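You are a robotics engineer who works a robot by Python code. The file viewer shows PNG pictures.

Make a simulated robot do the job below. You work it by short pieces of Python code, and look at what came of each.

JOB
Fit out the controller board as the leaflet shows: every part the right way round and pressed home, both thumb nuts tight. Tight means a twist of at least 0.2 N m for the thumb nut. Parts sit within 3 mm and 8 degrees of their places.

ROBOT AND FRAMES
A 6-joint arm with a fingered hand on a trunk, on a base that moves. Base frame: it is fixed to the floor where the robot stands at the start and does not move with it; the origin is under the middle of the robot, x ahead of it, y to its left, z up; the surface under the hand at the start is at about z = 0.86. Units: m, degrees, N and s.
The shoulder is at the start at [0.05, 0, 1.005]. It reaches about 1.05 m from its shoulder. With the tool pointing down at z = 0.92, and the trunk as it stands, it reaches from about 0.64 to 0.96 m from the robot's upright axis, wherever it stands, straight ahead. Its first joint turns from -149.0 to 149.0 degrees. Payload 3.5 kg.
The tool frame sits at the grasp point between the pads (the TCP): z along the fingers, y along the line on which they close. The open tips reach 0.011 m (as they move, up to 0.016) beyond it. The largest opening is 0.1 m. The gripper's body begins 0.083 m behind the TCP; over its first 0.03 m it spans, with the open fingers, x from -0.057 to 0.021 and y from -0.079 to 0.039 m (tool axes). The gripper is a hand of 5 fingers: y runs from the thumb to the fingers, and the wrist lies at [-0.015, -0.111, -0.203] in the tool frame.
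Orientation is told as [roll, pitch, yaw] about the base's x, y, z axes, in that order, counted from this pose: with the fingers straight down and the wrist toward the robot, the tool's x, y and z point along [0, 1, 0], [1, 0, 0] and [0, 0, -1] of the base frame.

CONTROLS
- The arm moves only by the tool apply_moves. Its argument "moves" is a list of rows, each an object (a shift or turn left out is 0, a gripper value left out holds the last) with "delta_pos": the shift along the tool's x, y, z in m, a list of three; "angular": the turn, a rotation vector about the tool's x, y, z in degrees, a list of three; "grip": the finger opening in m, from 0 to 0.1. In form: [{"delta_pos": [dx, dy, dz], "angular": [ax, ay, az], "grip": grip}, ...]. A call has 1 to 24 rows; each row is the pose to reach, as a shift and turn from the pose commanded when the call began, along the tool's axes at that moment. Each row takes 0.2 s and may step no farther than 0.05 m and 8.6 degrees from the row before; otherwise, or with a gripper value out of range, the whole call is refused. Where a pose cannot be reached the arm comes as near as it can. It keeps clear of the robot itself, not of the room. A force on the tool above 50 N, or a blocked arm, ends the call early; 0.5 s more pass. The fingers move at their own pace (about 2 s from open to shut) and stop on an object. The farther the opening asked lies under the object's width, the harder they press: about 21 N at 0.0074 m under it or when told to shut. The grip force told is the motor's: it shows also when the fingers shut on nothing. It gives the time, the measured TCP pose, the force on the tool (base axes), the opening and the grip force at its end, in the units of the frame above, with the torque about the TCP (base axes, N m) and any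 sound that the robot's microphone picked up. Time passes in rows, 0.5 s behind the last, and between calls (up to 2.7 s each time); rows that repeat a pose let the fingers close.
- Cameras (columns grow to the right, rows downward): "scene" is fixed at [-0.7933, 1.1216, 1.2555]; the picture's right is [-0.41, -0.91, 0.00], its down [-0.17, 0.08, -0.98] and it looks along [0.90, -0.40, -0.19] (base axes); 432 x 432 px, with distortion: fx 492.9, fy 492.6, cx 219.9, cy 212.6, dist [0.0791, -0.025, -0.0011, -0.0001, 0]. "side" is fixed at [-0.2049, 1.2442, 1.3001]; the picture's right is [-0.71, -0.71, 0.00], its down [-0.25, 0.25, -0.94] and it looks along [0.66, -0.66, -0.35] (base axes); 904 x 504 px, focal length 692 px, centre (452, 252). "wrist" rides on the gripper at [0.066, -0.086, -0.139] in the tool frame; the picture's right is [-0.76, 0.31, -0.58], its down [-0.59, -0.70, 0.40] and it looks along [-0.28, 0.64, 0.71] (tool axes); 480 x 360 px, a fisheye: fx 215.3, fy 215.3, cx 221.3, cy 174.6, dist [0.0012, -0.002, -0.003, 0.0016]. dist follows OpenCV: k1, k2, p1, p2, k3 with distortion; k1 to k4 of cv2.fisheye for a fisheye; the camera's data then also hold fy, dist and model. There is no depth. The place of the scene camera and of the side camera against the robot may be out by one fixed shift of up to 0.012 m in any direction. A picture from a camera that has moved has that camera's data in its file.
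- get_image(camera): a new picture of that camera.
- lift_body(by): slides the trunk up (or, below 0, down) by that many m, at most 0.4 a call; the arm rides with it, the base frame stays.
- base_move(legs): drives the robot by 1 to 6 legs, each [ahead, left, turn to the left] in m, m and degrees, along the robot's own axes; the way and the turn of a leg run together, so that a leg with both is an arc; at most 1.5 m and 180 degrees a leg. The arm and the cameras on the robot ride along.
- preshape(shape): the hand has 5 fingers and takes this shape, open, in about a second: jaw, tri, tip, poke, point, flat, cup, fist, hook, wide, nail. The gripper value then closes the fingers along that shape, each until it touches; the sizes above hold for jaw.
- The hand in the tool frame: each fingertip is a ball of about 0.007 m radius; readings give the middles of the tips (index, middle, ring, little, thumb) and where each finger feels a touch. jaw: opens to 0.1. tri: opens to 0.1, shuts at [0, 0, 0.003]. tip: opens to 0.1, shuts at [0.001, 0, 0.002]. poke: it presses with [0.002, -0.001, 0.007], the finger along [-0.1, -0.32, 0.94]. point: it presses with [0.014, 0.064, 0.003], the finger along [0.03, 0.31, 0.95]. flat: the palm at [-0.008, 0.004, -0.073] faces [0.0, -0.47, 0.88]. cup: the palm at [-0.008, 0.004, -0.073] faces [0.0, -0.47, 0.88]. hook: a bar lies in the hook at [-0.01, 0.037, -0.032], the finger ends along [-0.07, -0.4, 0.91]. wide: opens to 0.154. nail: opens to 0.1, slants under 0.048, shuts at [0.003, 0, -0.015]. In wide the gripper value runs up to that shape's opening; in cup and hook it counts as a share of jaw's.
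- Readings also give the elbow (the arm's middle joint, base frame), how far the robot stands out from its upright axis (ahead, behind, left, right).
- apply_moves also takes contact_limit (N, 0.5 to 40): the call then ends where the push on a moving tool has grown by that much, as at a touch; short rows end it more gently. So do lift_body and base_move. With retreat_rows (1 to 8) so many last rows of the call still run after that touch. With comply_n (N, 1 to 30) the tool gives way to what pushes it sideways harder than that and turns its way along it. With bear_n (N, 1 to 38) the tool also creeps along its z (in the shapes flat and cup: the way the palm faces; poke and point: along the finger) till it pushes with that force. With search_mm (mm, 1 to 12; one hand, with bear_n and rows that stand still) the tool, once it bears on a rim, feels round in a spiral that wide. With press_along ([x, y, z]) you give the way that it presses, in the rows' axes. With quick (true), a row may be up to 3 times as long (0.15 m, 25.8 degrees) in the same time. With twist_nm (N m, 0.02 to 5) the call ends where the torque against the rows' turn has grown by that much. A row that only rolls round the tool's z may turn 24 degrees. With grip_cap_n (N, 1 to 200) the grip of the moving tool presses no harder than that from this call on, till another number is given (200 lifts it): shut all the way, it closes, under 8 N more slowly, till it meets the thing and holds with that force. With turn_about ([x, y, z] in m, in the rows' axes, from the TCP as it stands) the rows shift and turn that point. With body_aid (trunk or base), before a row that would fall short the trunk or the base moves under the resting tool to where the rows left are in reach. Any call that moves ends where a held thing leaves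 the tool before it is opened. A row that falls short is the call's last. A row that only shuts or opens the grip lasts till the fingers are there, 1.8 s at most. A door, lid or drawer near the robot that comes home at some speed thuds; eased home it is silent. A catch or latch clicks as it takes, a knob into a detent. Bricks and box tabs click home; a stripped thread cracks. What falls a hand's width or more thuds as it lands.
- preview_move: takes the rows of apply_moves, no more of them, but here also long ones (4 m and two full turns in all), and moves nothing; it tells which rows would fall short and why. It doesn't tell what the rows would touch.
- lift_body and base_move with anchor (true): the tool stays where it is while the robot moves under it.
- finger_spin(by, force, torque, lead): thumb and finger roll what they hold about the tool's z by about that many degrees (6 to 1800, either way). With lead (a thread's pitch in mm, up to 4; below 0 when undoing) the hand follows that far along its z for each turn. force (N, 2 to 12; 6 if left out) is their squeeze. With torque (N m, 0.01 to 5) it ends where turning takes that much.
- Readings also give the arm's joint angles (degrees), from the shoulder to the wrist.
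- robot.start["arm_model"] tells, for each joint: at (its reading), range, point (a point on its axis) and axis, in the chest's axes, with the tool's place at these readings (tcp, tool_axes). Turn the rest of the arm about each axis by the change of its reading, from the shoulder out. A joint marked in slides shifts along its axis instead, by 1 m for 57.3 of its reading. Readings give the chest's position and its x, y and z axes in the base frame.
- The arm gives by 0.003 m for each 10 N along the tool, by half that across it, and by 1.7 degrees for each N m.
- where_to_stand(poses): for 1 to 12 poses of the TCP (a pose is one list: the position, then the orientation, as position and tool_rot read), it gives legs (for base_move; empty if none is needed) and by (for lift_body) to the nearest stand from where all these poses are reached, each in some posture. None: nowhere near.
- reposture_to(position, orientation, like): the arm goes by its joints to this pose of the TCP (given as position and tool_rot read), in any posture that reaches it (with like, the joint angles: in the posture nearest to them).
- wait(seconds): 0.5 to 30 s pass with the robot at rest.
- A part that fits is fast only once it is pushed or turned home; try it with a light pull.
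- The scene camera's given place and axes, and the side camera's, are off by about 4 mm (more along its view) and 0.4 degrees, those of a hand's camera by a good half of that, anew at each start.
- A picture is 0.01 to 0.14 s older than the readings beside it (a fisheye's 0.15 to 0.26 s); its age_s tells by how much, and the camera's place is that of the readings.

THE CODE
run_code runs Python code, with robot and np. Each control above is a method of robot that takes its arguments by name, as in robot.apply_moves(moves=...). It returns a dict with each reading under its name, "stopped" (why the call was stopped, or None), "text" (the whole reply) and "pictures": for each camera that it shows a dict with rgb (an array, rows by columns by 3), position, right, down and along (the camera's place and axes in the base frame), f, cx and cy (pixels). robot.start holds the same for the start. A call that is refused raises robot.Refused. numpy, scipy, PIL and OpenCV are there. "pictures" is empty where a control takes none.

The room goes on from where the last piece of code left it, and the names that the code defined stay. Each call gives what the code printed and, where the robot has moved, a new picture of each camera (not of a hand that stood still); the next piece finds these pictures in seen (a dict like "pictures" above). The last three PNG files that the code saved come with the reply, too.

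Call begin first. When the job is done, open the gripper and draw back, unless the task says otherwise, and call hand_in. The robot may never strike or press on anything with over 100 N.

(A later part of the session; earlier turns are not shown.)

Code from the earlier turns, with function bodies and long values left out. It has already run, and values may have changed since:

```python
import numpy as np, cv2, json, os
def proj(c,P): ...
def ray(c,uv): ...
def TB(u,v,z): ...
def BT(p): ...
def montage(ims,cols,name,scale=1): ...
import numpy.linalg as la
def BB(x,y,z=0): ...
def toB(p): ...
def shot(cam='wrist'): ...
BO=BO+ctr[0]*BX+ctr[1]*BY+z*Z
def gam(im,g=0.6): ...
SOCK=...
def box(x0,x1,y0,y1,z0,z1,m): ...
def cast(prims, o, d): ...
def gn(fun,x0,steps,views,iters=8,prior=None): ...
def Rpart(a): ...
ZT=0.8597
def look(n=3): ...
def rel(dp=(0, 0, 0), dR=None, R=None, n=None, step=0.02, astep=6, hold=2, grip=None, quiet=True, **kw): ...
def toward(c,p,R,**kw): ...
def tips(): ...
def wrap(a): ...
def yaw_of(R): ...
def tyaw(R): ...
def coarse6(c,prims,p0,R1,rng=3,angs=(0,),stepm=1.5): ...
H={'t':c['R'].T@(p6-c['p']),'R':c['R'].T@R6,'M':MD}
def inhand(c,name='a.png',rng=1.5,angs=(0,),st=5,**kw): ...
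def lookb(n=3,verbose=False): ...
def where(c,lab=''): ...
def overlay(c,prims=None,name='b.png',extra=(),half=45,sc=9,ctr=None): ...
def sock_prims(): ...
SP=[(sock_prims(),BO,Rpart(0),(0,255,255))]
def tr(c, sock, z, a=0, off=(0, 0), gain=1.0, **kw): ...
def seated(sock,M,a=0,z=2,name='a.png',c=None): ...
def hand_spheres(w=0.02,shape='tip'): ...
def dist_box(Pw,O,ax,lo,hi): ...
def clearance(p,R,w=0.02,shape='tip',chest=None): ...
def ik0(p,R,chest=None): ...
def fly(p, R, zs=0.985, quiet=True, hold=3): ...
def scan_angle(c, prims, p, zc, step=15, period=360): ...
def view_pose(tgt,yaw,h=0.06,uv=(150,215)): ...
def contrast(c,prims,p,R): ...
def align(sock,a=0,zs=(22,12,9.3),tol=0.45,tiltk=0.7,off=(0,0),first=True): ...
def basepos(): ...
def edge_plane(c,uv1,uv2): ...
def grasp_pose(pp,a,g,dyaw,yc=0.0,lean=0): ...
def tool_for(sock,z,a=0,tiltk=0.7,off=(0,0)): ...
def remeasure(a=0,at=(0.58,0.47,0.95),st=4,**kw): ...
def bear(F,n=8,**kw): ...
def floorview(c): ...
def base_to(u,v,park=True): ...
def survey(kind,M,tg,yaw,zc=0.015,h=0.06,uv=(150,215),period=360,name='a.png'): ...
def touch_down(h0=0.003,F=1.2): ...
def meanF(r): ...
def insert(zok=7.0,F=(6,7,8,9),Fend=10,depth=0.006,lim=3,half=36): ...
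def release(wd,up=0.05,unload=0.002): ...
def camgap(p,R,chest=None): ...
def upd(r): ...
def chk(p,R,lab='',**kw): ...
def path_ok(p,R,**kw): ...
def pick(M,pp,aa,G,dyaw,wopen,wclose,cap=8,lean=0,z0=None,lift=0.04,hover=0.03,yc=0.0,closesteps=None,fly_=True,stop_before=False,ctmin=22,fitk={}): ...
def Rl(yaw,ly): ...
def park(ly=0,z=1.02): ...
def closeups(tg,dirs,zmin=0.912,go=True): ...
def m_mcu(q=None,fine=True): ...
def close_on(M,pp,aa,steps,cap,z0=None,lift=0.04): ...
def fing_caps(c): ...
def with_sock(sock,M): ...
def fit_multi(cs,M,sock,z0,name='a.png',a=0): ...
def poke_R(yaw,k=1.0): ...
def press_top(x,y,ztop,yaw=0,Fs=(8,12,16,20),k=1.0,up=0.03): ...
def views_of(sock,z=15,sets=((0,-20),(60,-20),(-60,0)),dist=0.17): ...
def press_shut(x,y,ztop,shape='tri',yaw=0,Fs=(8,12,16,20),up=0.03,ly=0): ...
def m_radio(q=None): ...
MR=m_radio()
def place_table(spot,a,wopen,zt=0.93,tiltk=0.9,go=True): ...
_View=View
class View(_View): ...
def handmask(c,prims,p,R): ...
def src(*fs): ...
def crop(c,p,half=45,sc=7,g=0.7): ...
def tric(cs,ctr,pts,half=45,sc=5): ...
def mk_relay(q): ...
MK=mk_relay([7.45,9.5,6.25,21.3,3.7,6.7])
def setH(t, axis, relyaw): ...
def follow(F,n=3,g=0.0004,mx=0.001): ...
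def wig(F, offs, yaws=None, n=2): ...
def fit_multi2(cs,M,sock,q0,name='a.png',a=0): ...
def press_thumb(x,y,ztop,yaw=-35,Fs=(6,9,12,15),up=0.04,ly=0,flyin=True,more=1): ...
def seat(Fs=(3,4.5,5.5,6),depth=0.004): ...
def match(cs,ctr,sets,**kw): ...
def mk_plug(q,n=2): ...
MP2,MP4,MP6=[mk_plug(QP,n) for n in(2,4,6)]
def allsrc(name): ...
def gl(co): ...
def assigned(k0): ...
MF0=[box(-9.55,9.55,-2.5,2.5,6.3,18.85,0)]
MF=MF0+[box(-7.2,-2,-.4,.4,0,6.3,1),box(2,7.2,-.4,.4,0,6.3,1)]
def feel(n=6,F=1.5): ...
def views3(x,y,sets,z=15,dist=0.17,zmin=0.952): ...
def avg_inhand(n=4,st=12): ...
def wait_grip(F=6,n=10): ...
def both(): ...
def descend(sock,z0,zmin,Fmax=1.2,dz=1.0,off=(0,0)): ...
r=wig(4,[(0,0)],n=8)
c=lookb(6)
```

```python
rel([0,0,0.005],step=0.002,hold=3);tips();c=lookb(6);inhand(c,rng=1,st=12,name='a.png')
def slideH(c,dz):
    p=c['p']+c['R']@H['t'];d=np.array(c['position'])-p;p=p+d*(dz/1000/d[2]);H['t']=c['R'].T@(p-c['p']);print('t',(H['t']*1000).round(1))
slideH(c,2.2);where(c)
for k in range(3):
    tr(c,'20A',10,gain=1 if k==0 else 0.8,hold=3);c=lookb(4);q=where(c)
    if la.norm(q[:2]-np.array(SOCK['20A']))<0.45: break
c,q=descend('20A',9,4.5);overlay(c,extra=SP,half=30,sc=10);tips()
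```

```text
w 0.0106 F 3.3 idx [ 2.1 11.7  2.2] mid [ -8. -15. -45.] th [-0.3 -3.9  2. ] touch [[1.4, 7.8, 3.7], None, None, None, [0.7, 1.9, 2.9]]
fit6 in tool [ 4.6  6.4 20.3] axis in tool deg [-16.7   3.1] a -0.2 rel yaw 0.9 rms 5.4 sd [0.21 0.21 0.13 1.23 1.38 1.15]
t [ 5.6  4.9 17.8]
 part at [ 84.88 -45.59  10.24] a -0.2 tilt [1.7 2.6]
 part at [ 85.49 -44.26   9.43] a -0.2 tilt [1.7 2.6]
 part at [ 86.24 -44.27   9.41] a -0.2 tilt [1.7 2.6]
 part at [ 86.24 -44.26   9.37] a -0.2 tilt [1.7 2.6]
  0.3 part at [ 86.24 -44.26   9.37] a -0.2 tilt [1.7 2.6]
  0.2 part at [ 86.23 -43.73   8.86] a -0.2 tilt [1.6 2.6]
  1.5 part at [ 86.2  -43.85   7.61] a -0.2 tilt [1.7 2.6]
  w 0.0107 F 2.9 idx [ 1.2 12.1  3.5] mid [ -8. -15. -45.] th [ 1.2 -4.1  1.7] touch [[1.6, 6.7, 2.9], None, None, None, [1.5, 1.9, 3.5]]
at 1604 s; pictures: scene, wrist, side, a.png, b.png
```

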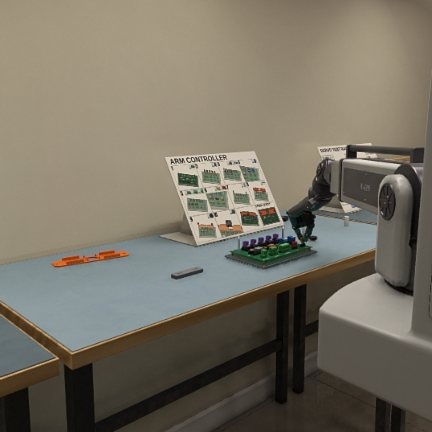

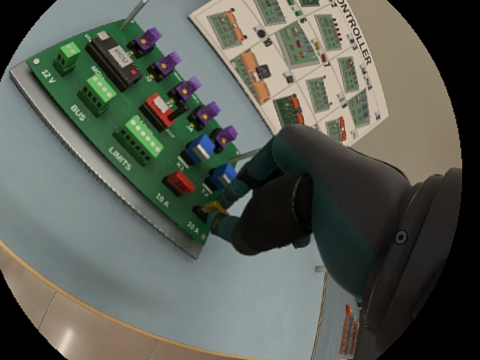

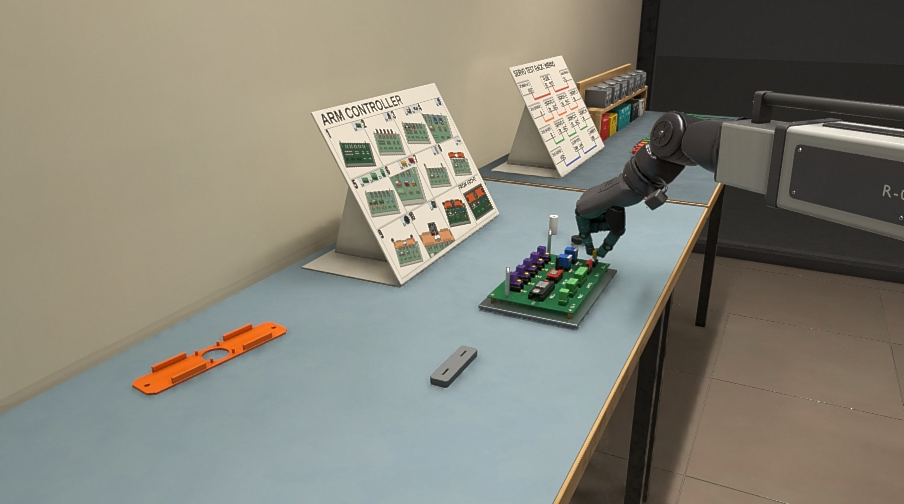

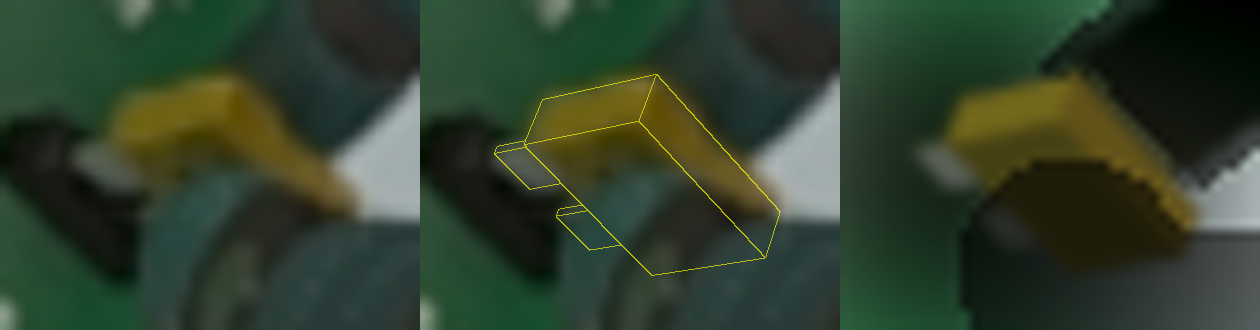

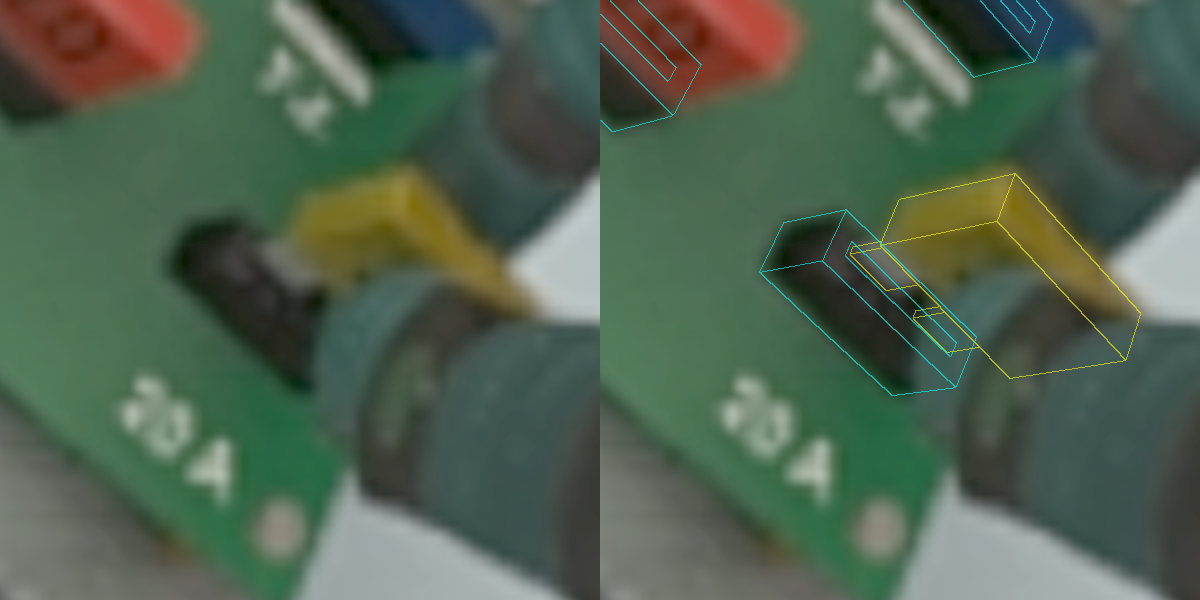

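```python
rel([0,0,0.012],step=0.004,hold=0);rel([0,0,0.03],step=0.012,hold=1)
fly(TB(0.58,0.47,0.99),Rl(0,-12),zs=0.99)
fly(TB(0.60,0.68,0.90),Rl(0,-12),zs=0.97);tips()
c=look(6);p6,R6=inhand(c,rng=1,st=12,name='a.png')
zs=touch_down(h0=0.005,F=1.2);tips()
c=look(8);p6,R6=inhand(c,rng=1,st=12,name='b.png');print('height',(p6[2]-ZT)*1000)
```

```text
w 0.0016 F 3.0 idx [ 1.  12.   2.9] mid [ -8.  -14.3 -44.5] th [ 0.4 -4.3  2.5] touch [[1.1, 7.1, 3.8], None, None, None, [0.9, 2.2, 3.1]]
fit6 in tool [ 4.1  6.  18.1] axis in tool deg [-13.5  -3.7] a -1.5 rel yaw 1.2 rms 3.1 sd [0.17 0.13 0.08 0.58 0.95 0.6 ]
[[22.18, -0.13], [20.21, -0.02], [20.21, 0.02], [19.37, 0.07], [18.72, 0.07], [18.88, 1.3], [18.29, 1.71], [16.35, 3.47]]
  w 0.0042 F 7.0 idx [ 0.6 12.9  2.6] mid [ -9.5 -15.4 -46.7] th [-0.1 -2.4  2. ] touch [[1.0, 7.8, 2.4], None, None, None, [0.1, 2.9, 2.1]]
fit6 in tool [ 3.2  7.3 18.2] axis in tool deg [-11.8   1.6] a -0.2 rel yaw -0.1 rms 3.0 sd [0.2  0.18 0.07 0.93 0.97 0.81]
height -2.149187600021474
at 1625 s; pictures: scene, wrist, side, a.png, b.png
```

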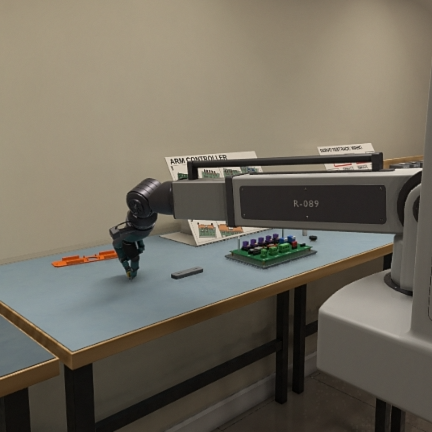

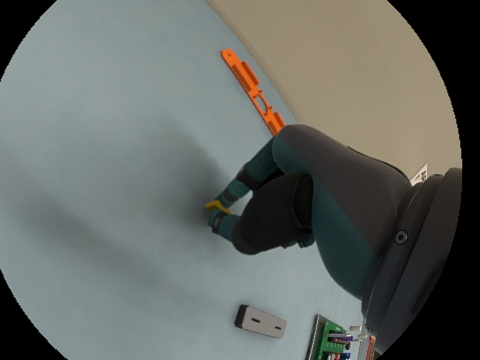

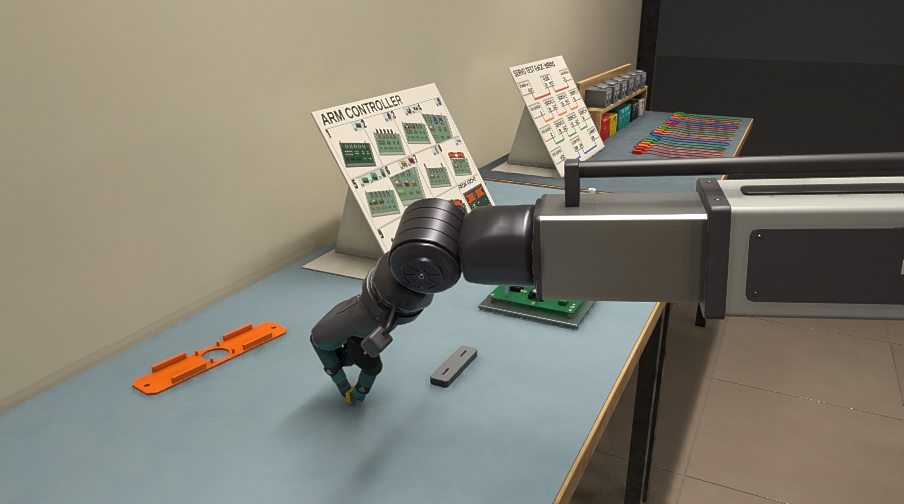

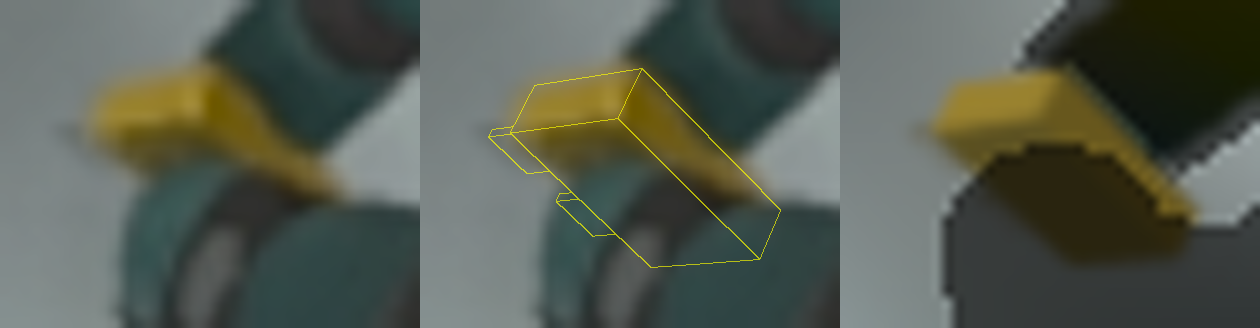

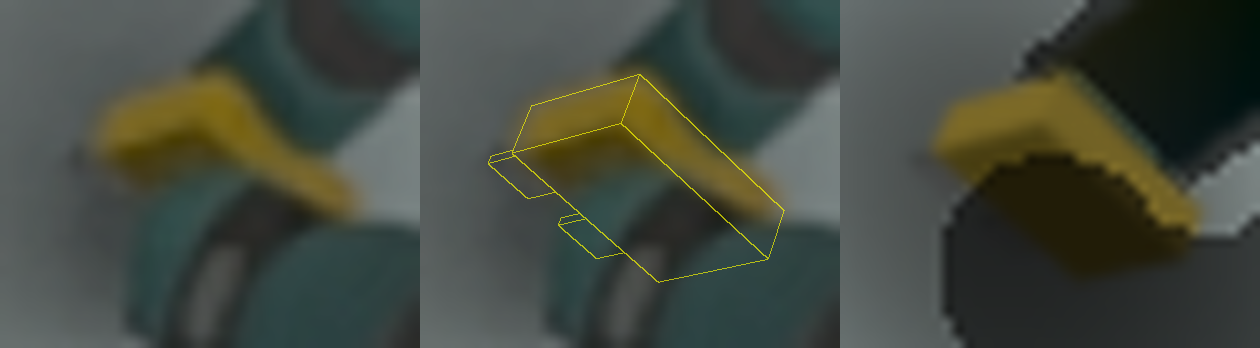

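```python
c=look(4);slideH(c,2.15-0.4)
rel([0,0,0.012],step=0.003,hold=0);rel([0,0,0.04],step=0.012,hold=2)
m=avg_inhand(n=4)
```

```text
t [ 4.1  6.1 16.3]
  w 0.0032 F 3.8 idx [ 1.5 11.5  3.3] mid [ -9.  -14.8 -44.3] th [-0.8 -4.1  3.1] touch [[1.5, 7.2, 3.9], None, None, None, [0.6, 1.7, 2.4]]
fit6 in tool [ 4.   5.8 16.3] axis in tool deg [-11.2  -4.7] a -0.9 rel yaw 0.7 rms 3.1 sd [0.15 0.1  0.07 0.46 0.71 0.43]
  w 0.0032 F 2.7 idx [ 1.5 11.5  3.3] mid [ -9.  -14.8 -44.3] th [-0.8 -4.1  3.1] touch [[1.1, 6.8, 3.5], None, None, None, [1.2, 2.1, 3.0]]
fit6 in tool [ 3.9  5.6 16.3] axis in tool deg [-11.   -4.1] a -1.1 rel yaw 0.8 rms 3.1 sd [0.14 0.11 0.07 0.5  0.67 0.45]
  w 0.0032 F 2.8 idx [ 1.5 11.5  3.3] mid [ -9.  -14.8 -44.3] th [-0.8 -4.1  3.1] touch [[0.0, 7.5, 3.6], None, None, None, [0.9, 1.6, 3.4]]
fit6 in tool [ 3.7  5.7 16.4] axis in tool deg [-10.6  -4.1] a -1.5 rel yaw 1.3 rms 3.1 sd [0.15 0.11 0.07 0.49 0.68 0.43]
  w 0.0032 F 3.2 idx [ 1.5 11.5  3.3] mid [ -9.  -14.8 -44.3] th [-0.8 -4.1  3.1] touch [[0.5, 7.0, 3.0], None, None, None, [0.8, 1.5, 3.2]]
fit6 in tool [ 4.   5.6 16.3] axis in tool deg [-11.4  -4. ] a -0.9 rel yaw 0.7 rms 3.1 sd [0.13 0.1  0.08 0.47 0.64 0.46]
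mean [  3.9   5.6  16.3 -11.   -4.1   0.9]
at 1631 s; pictures: scene, wrist, side, a.png
```

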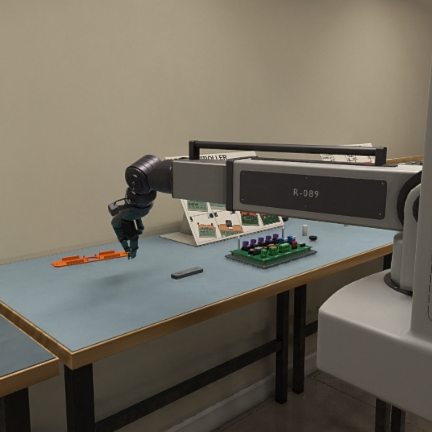

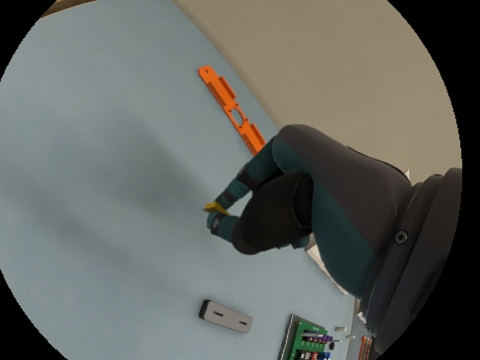

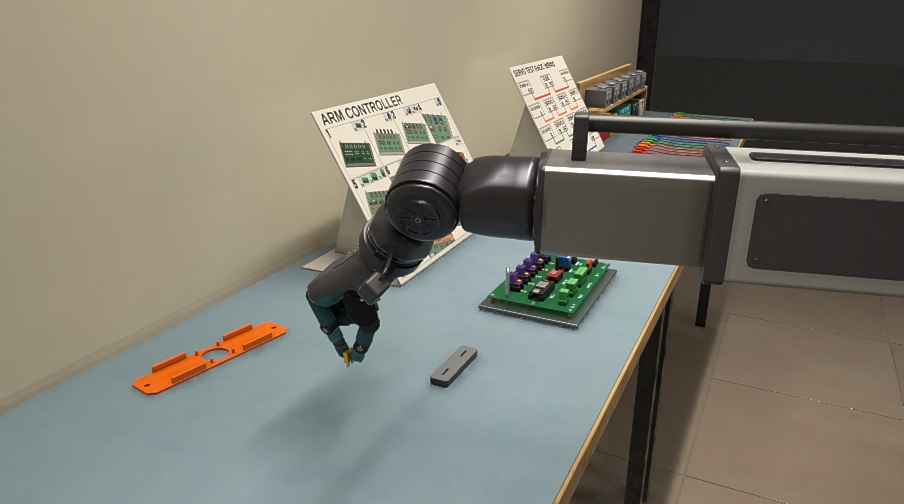

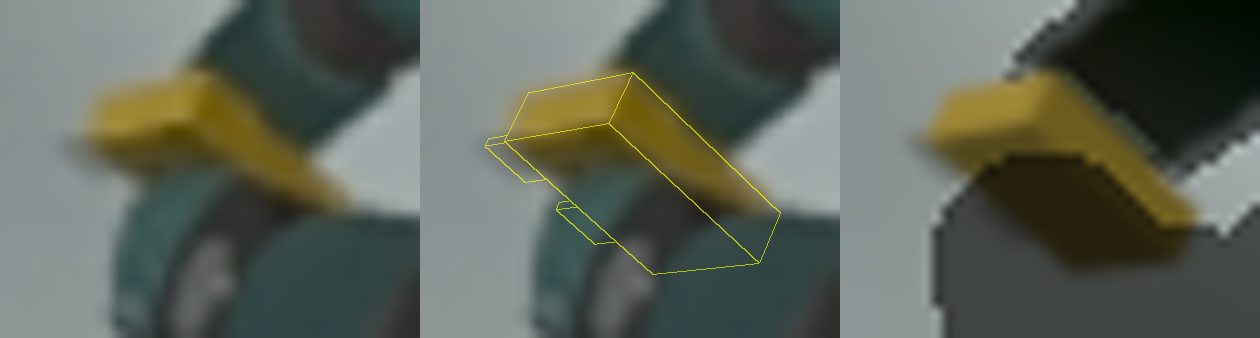

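```python
setH([3.9,5.6,16.3],(-11.0,-3.6),0.0)
pt,Rt=tool_for('20A',60,0,0.9);fly(TB(0.58,0.47,0.99),Rt,zs=0.99)
c=align('20A',tiltk=0.9,zs=(28,14,10.5));tips();overlay(c,extra=SP,half=30,sc=10,name='a.png')
c,q=descend('20A',9.5,4.5);overlay(c,extra=SP,half=30,sc=10);tips()
```

```text
part at [ 84.16 -45.35  30.02] a 0.4 tilt [ 0.1 -0.7]
 part at [ 85.94 -44.61  15.01] a -0.1 tilt [ 0.2 -0.1]
 part at [ 86.78 -43.77   9.64] a -0.1 tilt [ 0.2 -0.1]
 part at [ 86.56 -43.49  10.82] a -0.1 tilt [ 0.2 -0. ]
 part at [ 86.26 -43.57  10.54] a -0.1 tilt [ 0.2 -0. ]
  w 0.0024 F 3.1 idx [ 1.5 11.5  3.3] mid [ -7.7 -14.6 -44.1] th [ 1.  -3.9  3. ] touch [[1.0, 6.9, 2.2], None, None, None, [1.7, 1.8, 3.1]]
 part at [ 86.29 -43.57  10.59] a -0.1 tilt [ 0.2 -0.1]
  1.1 part at [ 86.25 -44.17   9.92] a -0.1 tilt [ 0.2 -0.1]
  1.8 part at [ 85.87 -44.24   8.81] a -0.2 tilt [ 0.1 -0.1]
  w 0.0024 F 2.9 idx [ 1.5 11.5  3.3] mid [ -7.7 -14.6 -44.1] th [ 1.  -3.9  3. ] touch [[0.8, 7.4, 3.0], None, None, None, [0.6, 1.7, 1.2]]
at 1647 s; pictures: scene, wrist, side, a.png, b.png
```

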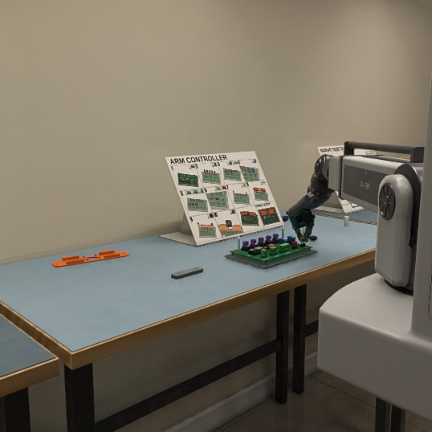

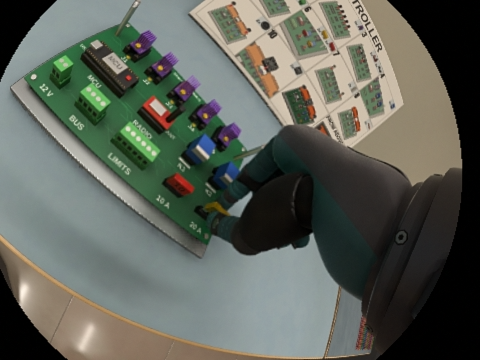

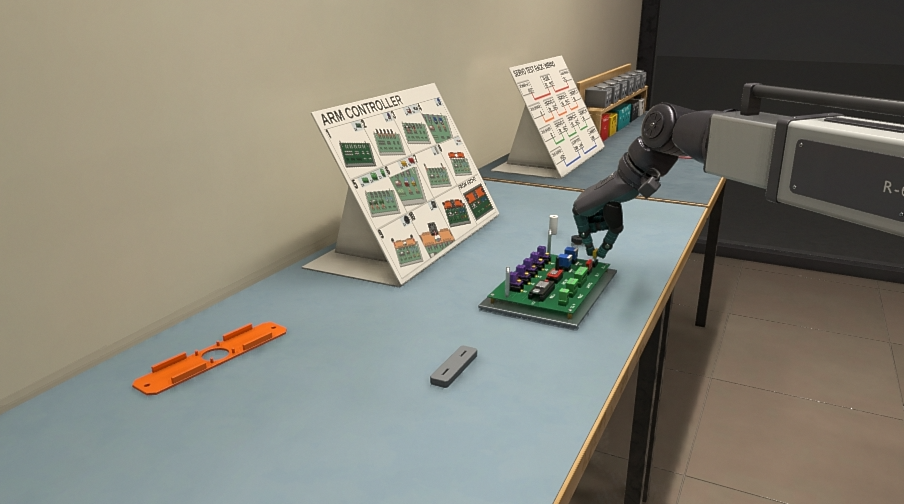

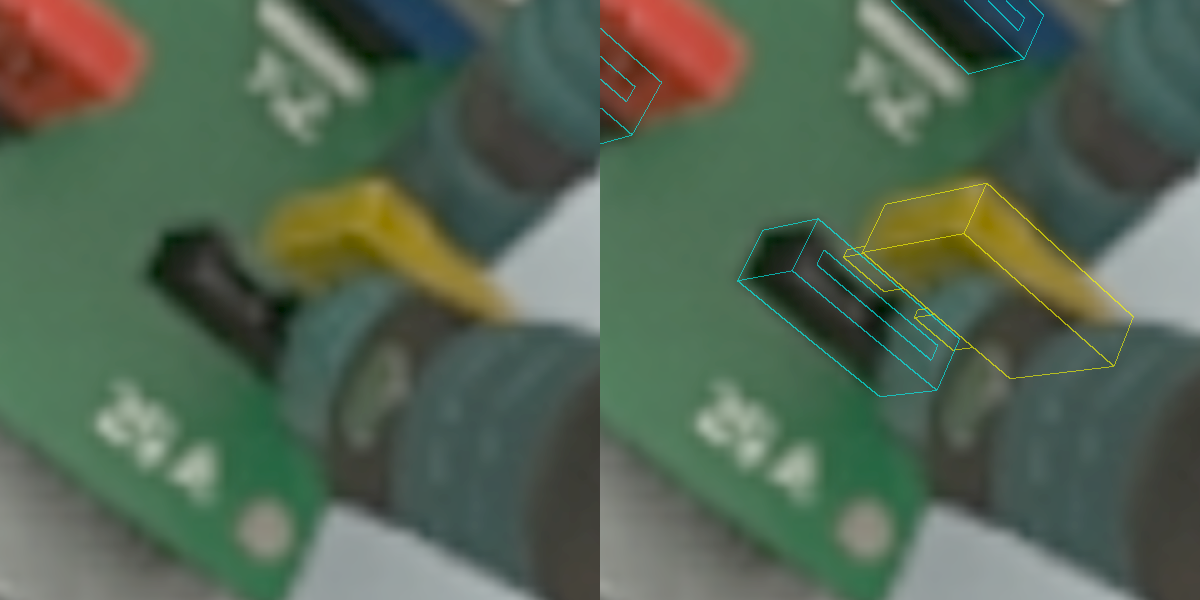

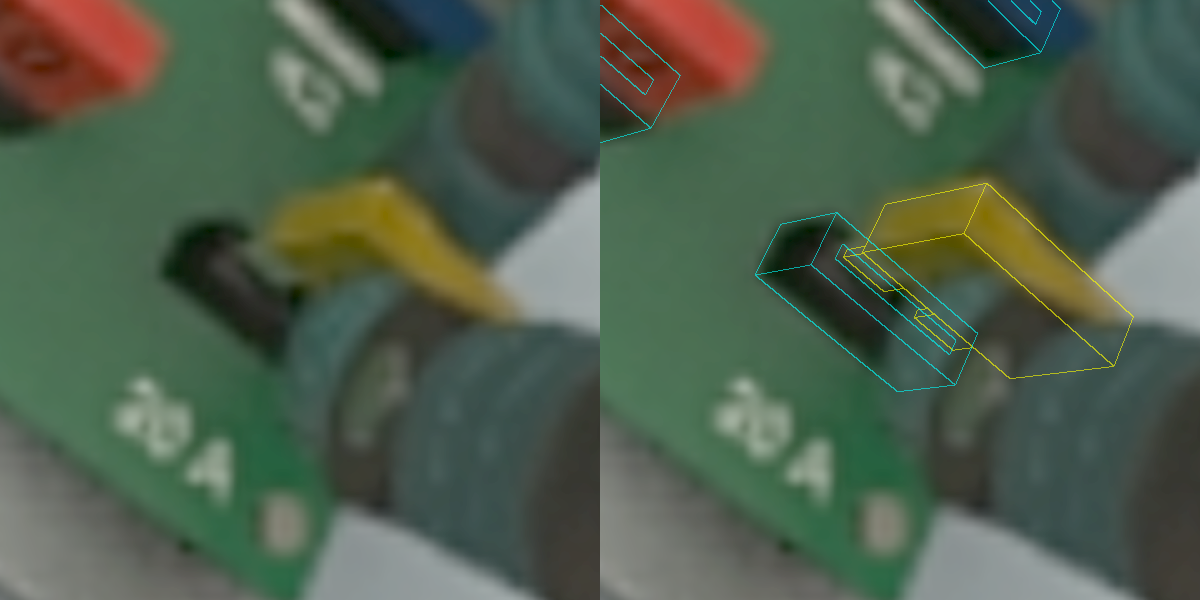

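```python
def hop(sock,off=(0,0),Fmax=1.8,zmin=4.5,zup=10.5):
    rel([0,0,0.003],step=0.002,hold=1);c=lookb()
    toward(c,*tool_for(sock,zup,0,0.9,off),step=0.003,hold=3);c=lookb()
    r=upd(robot.wait(seconds=0.6));f0=meanF(r)[2];log=[]
    q=toB(c['p']+c['R']@H['t'])
    for k in range(12):
        r=tr(c,sock,min(9.8,q[2]-0.9),gain=0.6,hold=4,off=off);c=lookb();q=toB(c['p']+c['R']@H['t']);f=meanF(r)-[0,0,f0]
        log.append(np.r_[q,f[2]].round(1).tolist())
        if f[2]>Fmax or q[2]<zmin: break
    print(log[-4:],BT(f).round(1));return c,q
ims=[]
for yw,off in[(-5,(0,0)),(4,(0,0))]:
    setH([3.2,6.7-0.08*yw,18.1],(-11.0,-3.0),yw)
    c,q=hop('20A',off);ims.append(crop(c,BB(86,-44,10),half=24,sc=12,g=0.55))
    if q[2]<6.2: break
montage(ims,2,'a.png');tips()
```

```text
[[86.0, -43.4, 8.7, 0.2], [86.1, -44.1, 7.6, 0.5], [85.5, -44.4, 7.3, 1.0], [86.1, -44.5, 6.0, 2.2]] [-0.1  0.   2.2]
  w 0.0117 F 3.1 idx [ 2.2 12.2  3.2] mid [ -9.4 -14.9 -46.8] th [-0.8 -3.3  2.4] touch [[1.0, 8.0, 1.3], None, None, None, [0.2, 2.5, 3.2]]
at 1655 s; pictures: scene, wrist, side, a.png
```

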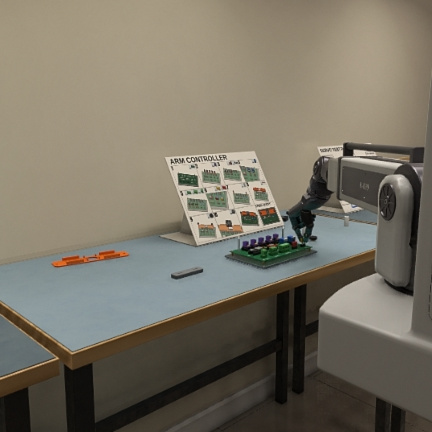

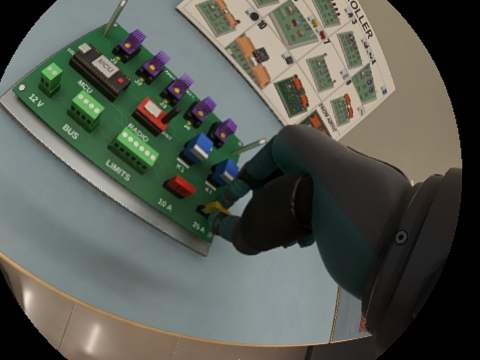

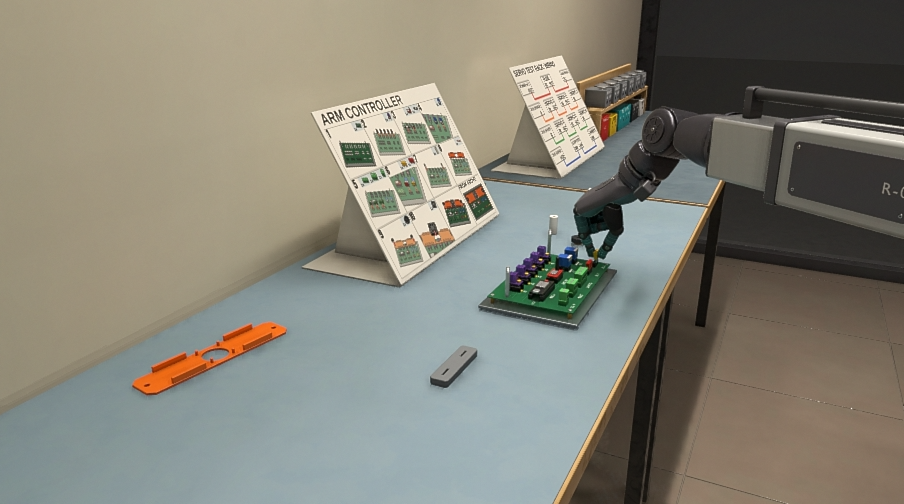

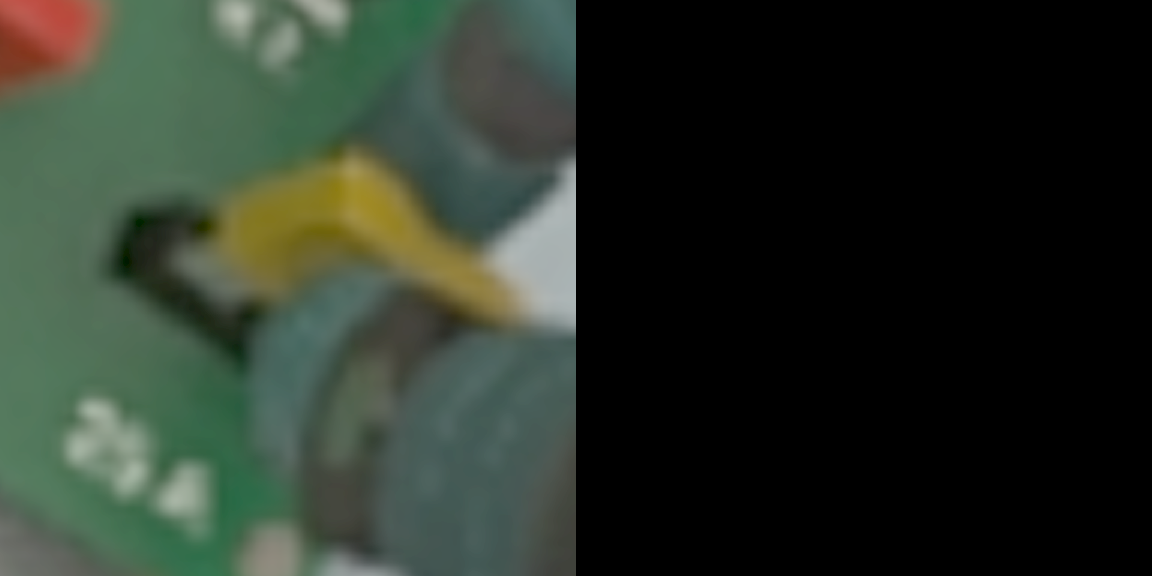

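```python
c=lookb(10);where(c);overlay(c,extra=SP,half=22,sc=14)
s=shot('side');montage([crop(s,BB(86,-44,14),half=22,sc=16,g=0.8)],1,'a.png')
```

```text
part at [ 86.05 -44.48   6.01] a 0.1 tilt [-0.1 -0.5]
at 1655 s; pictures: b.png, a.png
```

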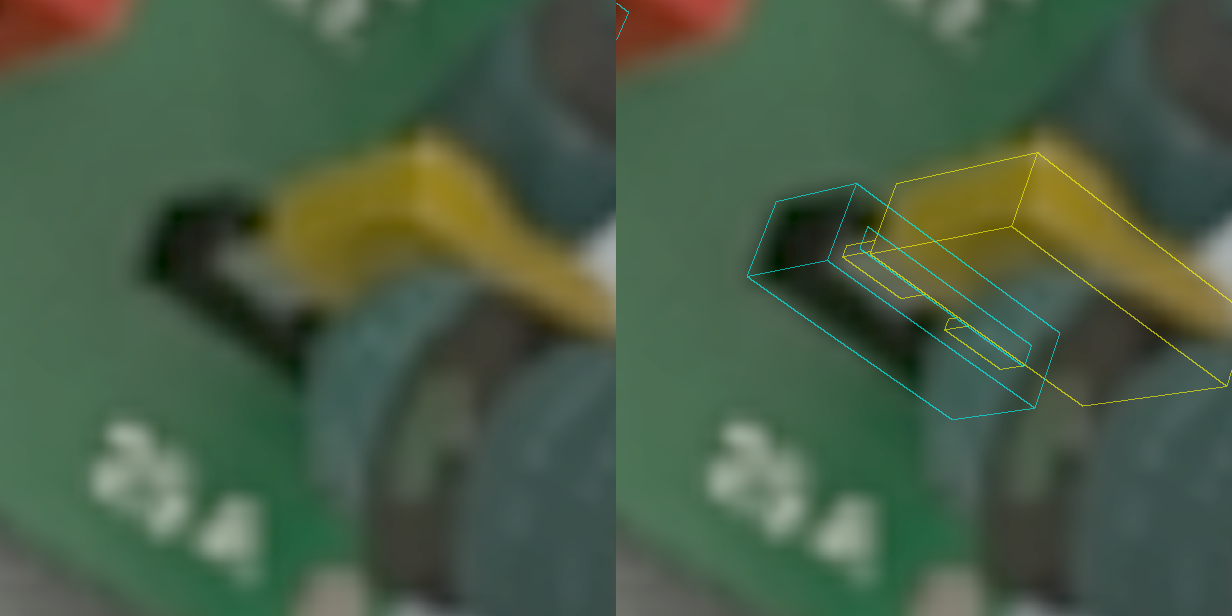

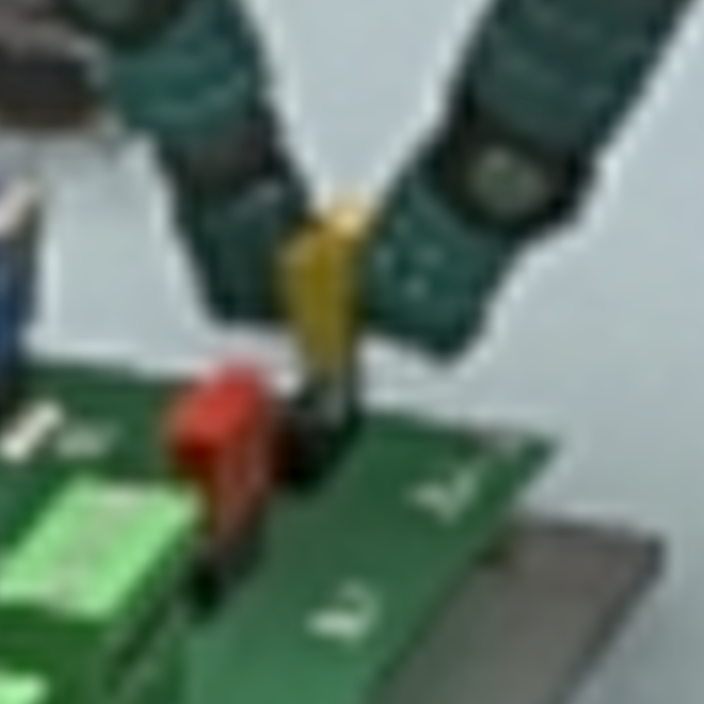

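```python
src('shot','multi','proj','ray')
for k,s_ in allsrc('View')[-1:]: print(s_)
print({k:(v if k!='rgb' and k!='rd' else None) for k,v in s.items()})
```

```text
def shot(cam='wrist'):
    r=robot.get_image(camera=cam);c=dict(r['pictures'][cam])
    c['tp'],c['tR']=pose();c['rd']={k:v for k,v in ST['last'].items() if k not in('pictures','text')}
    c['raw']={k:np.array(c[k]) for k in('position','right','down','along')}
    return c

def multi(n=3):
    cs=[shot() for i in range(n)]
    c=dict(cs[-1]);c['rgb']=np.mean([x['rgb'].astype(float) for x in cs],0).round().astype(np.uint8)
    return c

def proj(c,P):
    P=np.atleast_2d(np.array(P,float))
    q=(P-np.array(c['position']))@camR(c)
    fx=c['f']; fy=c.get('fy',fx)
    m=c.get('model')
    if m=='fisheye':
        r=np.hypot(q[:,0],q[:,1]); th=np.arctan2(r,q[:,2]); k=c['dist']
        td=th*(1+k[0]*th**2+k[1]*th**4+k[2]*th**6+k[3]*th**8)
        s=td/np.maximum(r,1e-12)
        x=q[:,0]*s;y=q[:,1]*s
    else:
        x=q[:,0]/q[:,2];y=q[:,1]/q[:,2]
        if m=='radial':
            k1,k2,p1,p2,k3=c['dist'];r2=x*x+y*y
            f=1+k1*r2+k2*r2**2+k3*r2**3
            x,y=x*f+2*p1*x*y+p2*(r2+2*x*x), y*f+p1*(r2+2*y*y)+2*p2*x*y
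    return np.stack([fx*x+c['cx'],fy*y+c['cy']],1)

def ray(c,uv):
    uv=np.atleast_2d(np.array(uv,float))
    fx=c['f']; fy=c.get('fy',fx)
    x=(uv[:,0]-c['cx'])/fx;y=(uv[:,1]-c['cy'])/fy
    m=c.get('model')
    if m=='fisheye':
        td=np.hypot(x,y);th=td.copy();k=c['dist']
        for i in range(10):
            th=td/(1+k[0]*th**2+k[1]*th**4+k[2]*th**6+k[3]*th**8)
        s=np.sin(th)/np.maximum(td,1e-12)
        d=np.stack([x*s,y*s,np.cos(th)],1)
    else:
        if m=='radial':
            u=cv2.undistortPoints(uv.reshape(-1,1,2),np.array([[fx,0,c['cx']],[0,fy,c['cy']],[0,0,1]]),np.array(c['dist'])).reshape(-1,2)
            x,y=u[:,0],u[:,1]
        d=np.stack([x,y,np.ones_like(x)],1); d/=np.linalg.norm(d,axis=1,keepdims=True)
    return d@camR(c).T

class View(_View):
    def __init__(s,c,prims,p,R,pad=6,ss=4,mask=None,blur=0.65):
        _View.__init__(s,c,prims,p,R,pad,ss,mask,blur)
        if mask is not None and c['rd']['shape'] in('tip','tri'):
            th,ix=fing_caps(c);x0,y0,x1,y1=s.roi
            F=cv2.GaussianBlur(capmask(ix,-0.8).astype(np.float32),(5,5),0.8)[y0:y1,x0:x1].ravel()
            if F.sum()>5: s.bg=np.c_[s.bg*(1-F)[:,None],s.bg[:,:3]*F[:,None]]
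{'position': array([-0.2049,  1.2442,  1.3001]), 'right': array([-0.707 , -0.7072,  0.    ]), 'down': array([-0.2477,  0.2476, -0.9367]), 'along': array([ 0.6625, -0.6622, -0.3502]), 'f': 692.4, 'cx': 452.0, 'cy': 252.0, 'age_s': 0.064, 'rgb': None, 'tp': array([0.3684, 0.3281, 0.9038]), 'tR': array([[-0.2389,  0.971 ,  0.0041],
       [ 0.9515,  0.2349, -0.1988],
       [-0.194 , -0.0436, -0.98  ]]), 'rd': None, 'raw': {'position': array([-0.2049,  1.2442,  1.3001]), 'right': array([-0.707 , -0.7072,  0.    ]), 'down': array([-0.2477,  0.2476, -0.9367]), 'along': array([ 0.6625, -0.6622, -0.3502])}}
at 1655 s; pictures: none, as the robot has not moved
```

```python
def shift_prims(M,x,y,z,dm=0):
    d=np.array([x,y,z],float);return [(k,A+d,B+(d if k=='b' else d*[0,0,1]),m+dm) for k,A,B,m in M]
STAT=shift_prims(MF0,48,-44,1.3,0)+shift_prims(MP6,2,-44,0.95,2)+shift_prims(MP4,-44,-44,0.95,2)+shift_prims(MP2,-82,-44,0.95,2)+shift_prims(MK[:2],46,-4,2.1,6)+shift_prims(MR[:3],-2,-4,2,8)+[box(38.6,57.4,-46.8,-41.2,0,7.6,12),box(76.6,95.4,-46.8,-41.2,0,8,12)]
def side_reg(s,prims,d0=None,name='a.png'):
    Rb_=Rpart(0)
    if d0 is None:
        v=_View(s,prims,BO,Rb_,14,2,None,0.65);best=None
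        for a_ in np.arange(-16,16.1,2):
            for b_ in np.arange(-16,16.1,2):
                e=(v.resid(prims,BO+(a_*s['right']+b_*s['down'])/1000,Rb_)**2).sum()
                if best is None or e<best[0]: best=(e,a_,b_)
        d0=best[1:]
    v=_View(s,prims,BO+(d0[0]*s['right']+d0[1]*s['down'])/1000,Rb_,4,3,None,0.65)
    x,rms,sd=gn(lambda x:v.resid(prims,BO+(x[0]*s['right']+x[1]*s['down']+x[2]*s['along'])/1000,Rb_),[d0[0],d0[1],0],[0.4,0.4,5],[v],8)
    dv=(x[0]*s['right']+x[1]*s['down']+x[2]*s['along'])/1000
    montage(v.show(prims,BO+dv,Rb_),3,name);print('side shift',x.round(2),'rms',round(rms,1),sd.round(2))
    return dv
s=shot('side');SDV=side_reg(s,STAT)
def side(n=1):
    L_=[shot('side') for i in range(n)];s=L_[-1];s['rgb']=np.mean([x['rgb'].astype(float) for x in L_],0).round().astype(np.uint8);s['position']=np.array(s['position'])-SDV;return s
s=side(4)
def ov2(s,items,ctr,half=20,sc=16,name='b.png',g=0.8):
    u0=proj(s,ctr)[0]
    X,Y=np.meshgrid(u0[0]+np.arange(-half*sc,half*sc)/sc,u0[1]+np.arange(-half*sc,half*sc)/sc*1.0)
    im=gam(cv2.remap(s['rgb'],X.astype(np.float32),Y.astype(np.float32),cv2.INTER_CUBIC),g);raw=im.copy()
    d=ray(s,np.c_[X.ravel(),Y.ravel()])
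    for pr,pp_,RR,col in items:
        cl,_=cast(pr,RR.T@(np.array(s['position'])-pp_)*1000,d@RR);cl=cl.reshape(X.shape)
        e=np.zeros(cl.shape,bool);e[1:]|=cl[1:]!=cl[:-1];e[:,1:]|=cl[:,1:]!=cl[:,:-1]
        im[e]=(0.3*im[e]+0.7*np.array(col)).astype(np.uint8)
    montage([raw,im],2,name)
ov2(s,[(STAT,BO,Rpart(0),(0,255,255)),(MF,c['p']+c['R']@H['t'],c['R']@H['R'],(255,0,255))],BB(80,-44,14))
```

```text
side shift [-4.13 -1.99 -5.67] rms 11.9 [0.23 0.09 1.53]
at 1655 s; pictures: a.png, b.png
```

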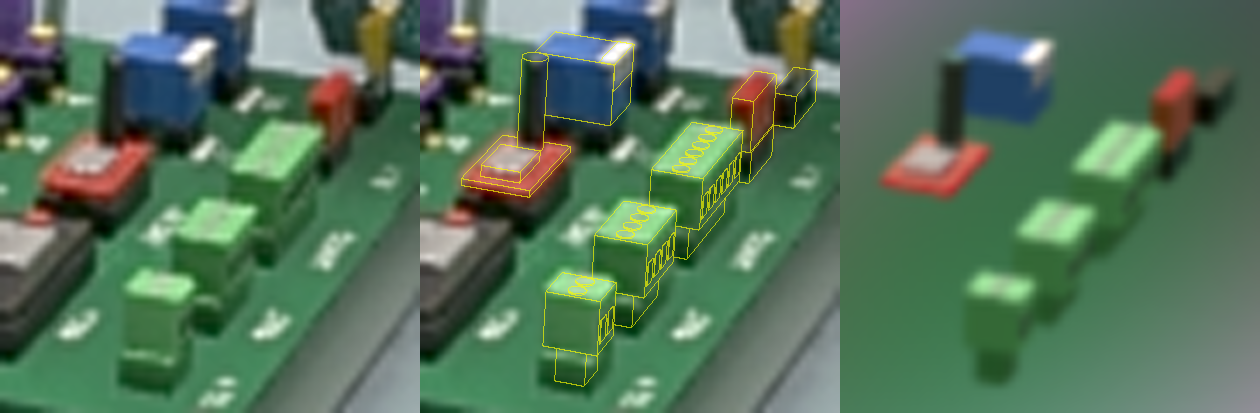

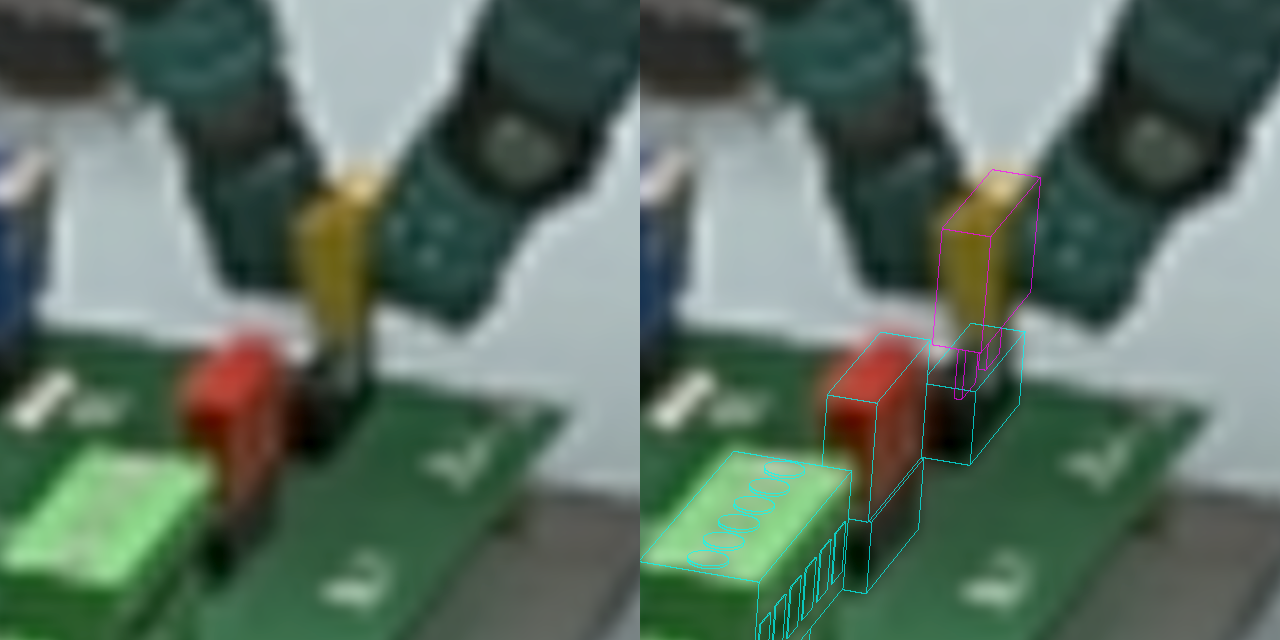

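```python
rel([0,0,0.006],step=0.002,hold=4);tips();c=lookb(8);where(c);s=side(4)
def both_views(c,s,ctr,M=None,stat=None,name='b.png'):
    M=H['M'] if M is None else M
    it=[(STAT if stat is None else stat,BO,Rpart(0),(0,255,255)),(M,c['p']+c['R']@H['t'],c['R']@H['R'],(255,0,255))]
    ov2(s,it,ctr,half=17,sc=18,name='a.png');ov2(c,it,ctr,half=22,sc=14,name=name,g=0.6)
both_views(c,s,BB(86,-44,18))
```

```text
w 0.0035 F 2.9 idx [ 0.9 12.4  3. ] mid [ -8.3 -14.4 -42.1] th [ 0.2 -3.3  3.2] touch [[1.8, 7.3, 2.2], None, None, None, [0.2, 2.0, 2.3]]
 part at [ 86.28 -43.39  11.57] a 0.1 tilt [-0.  -0.5]
at 1656 s; pictures: scene, wrist, side, a.png, b.png
```

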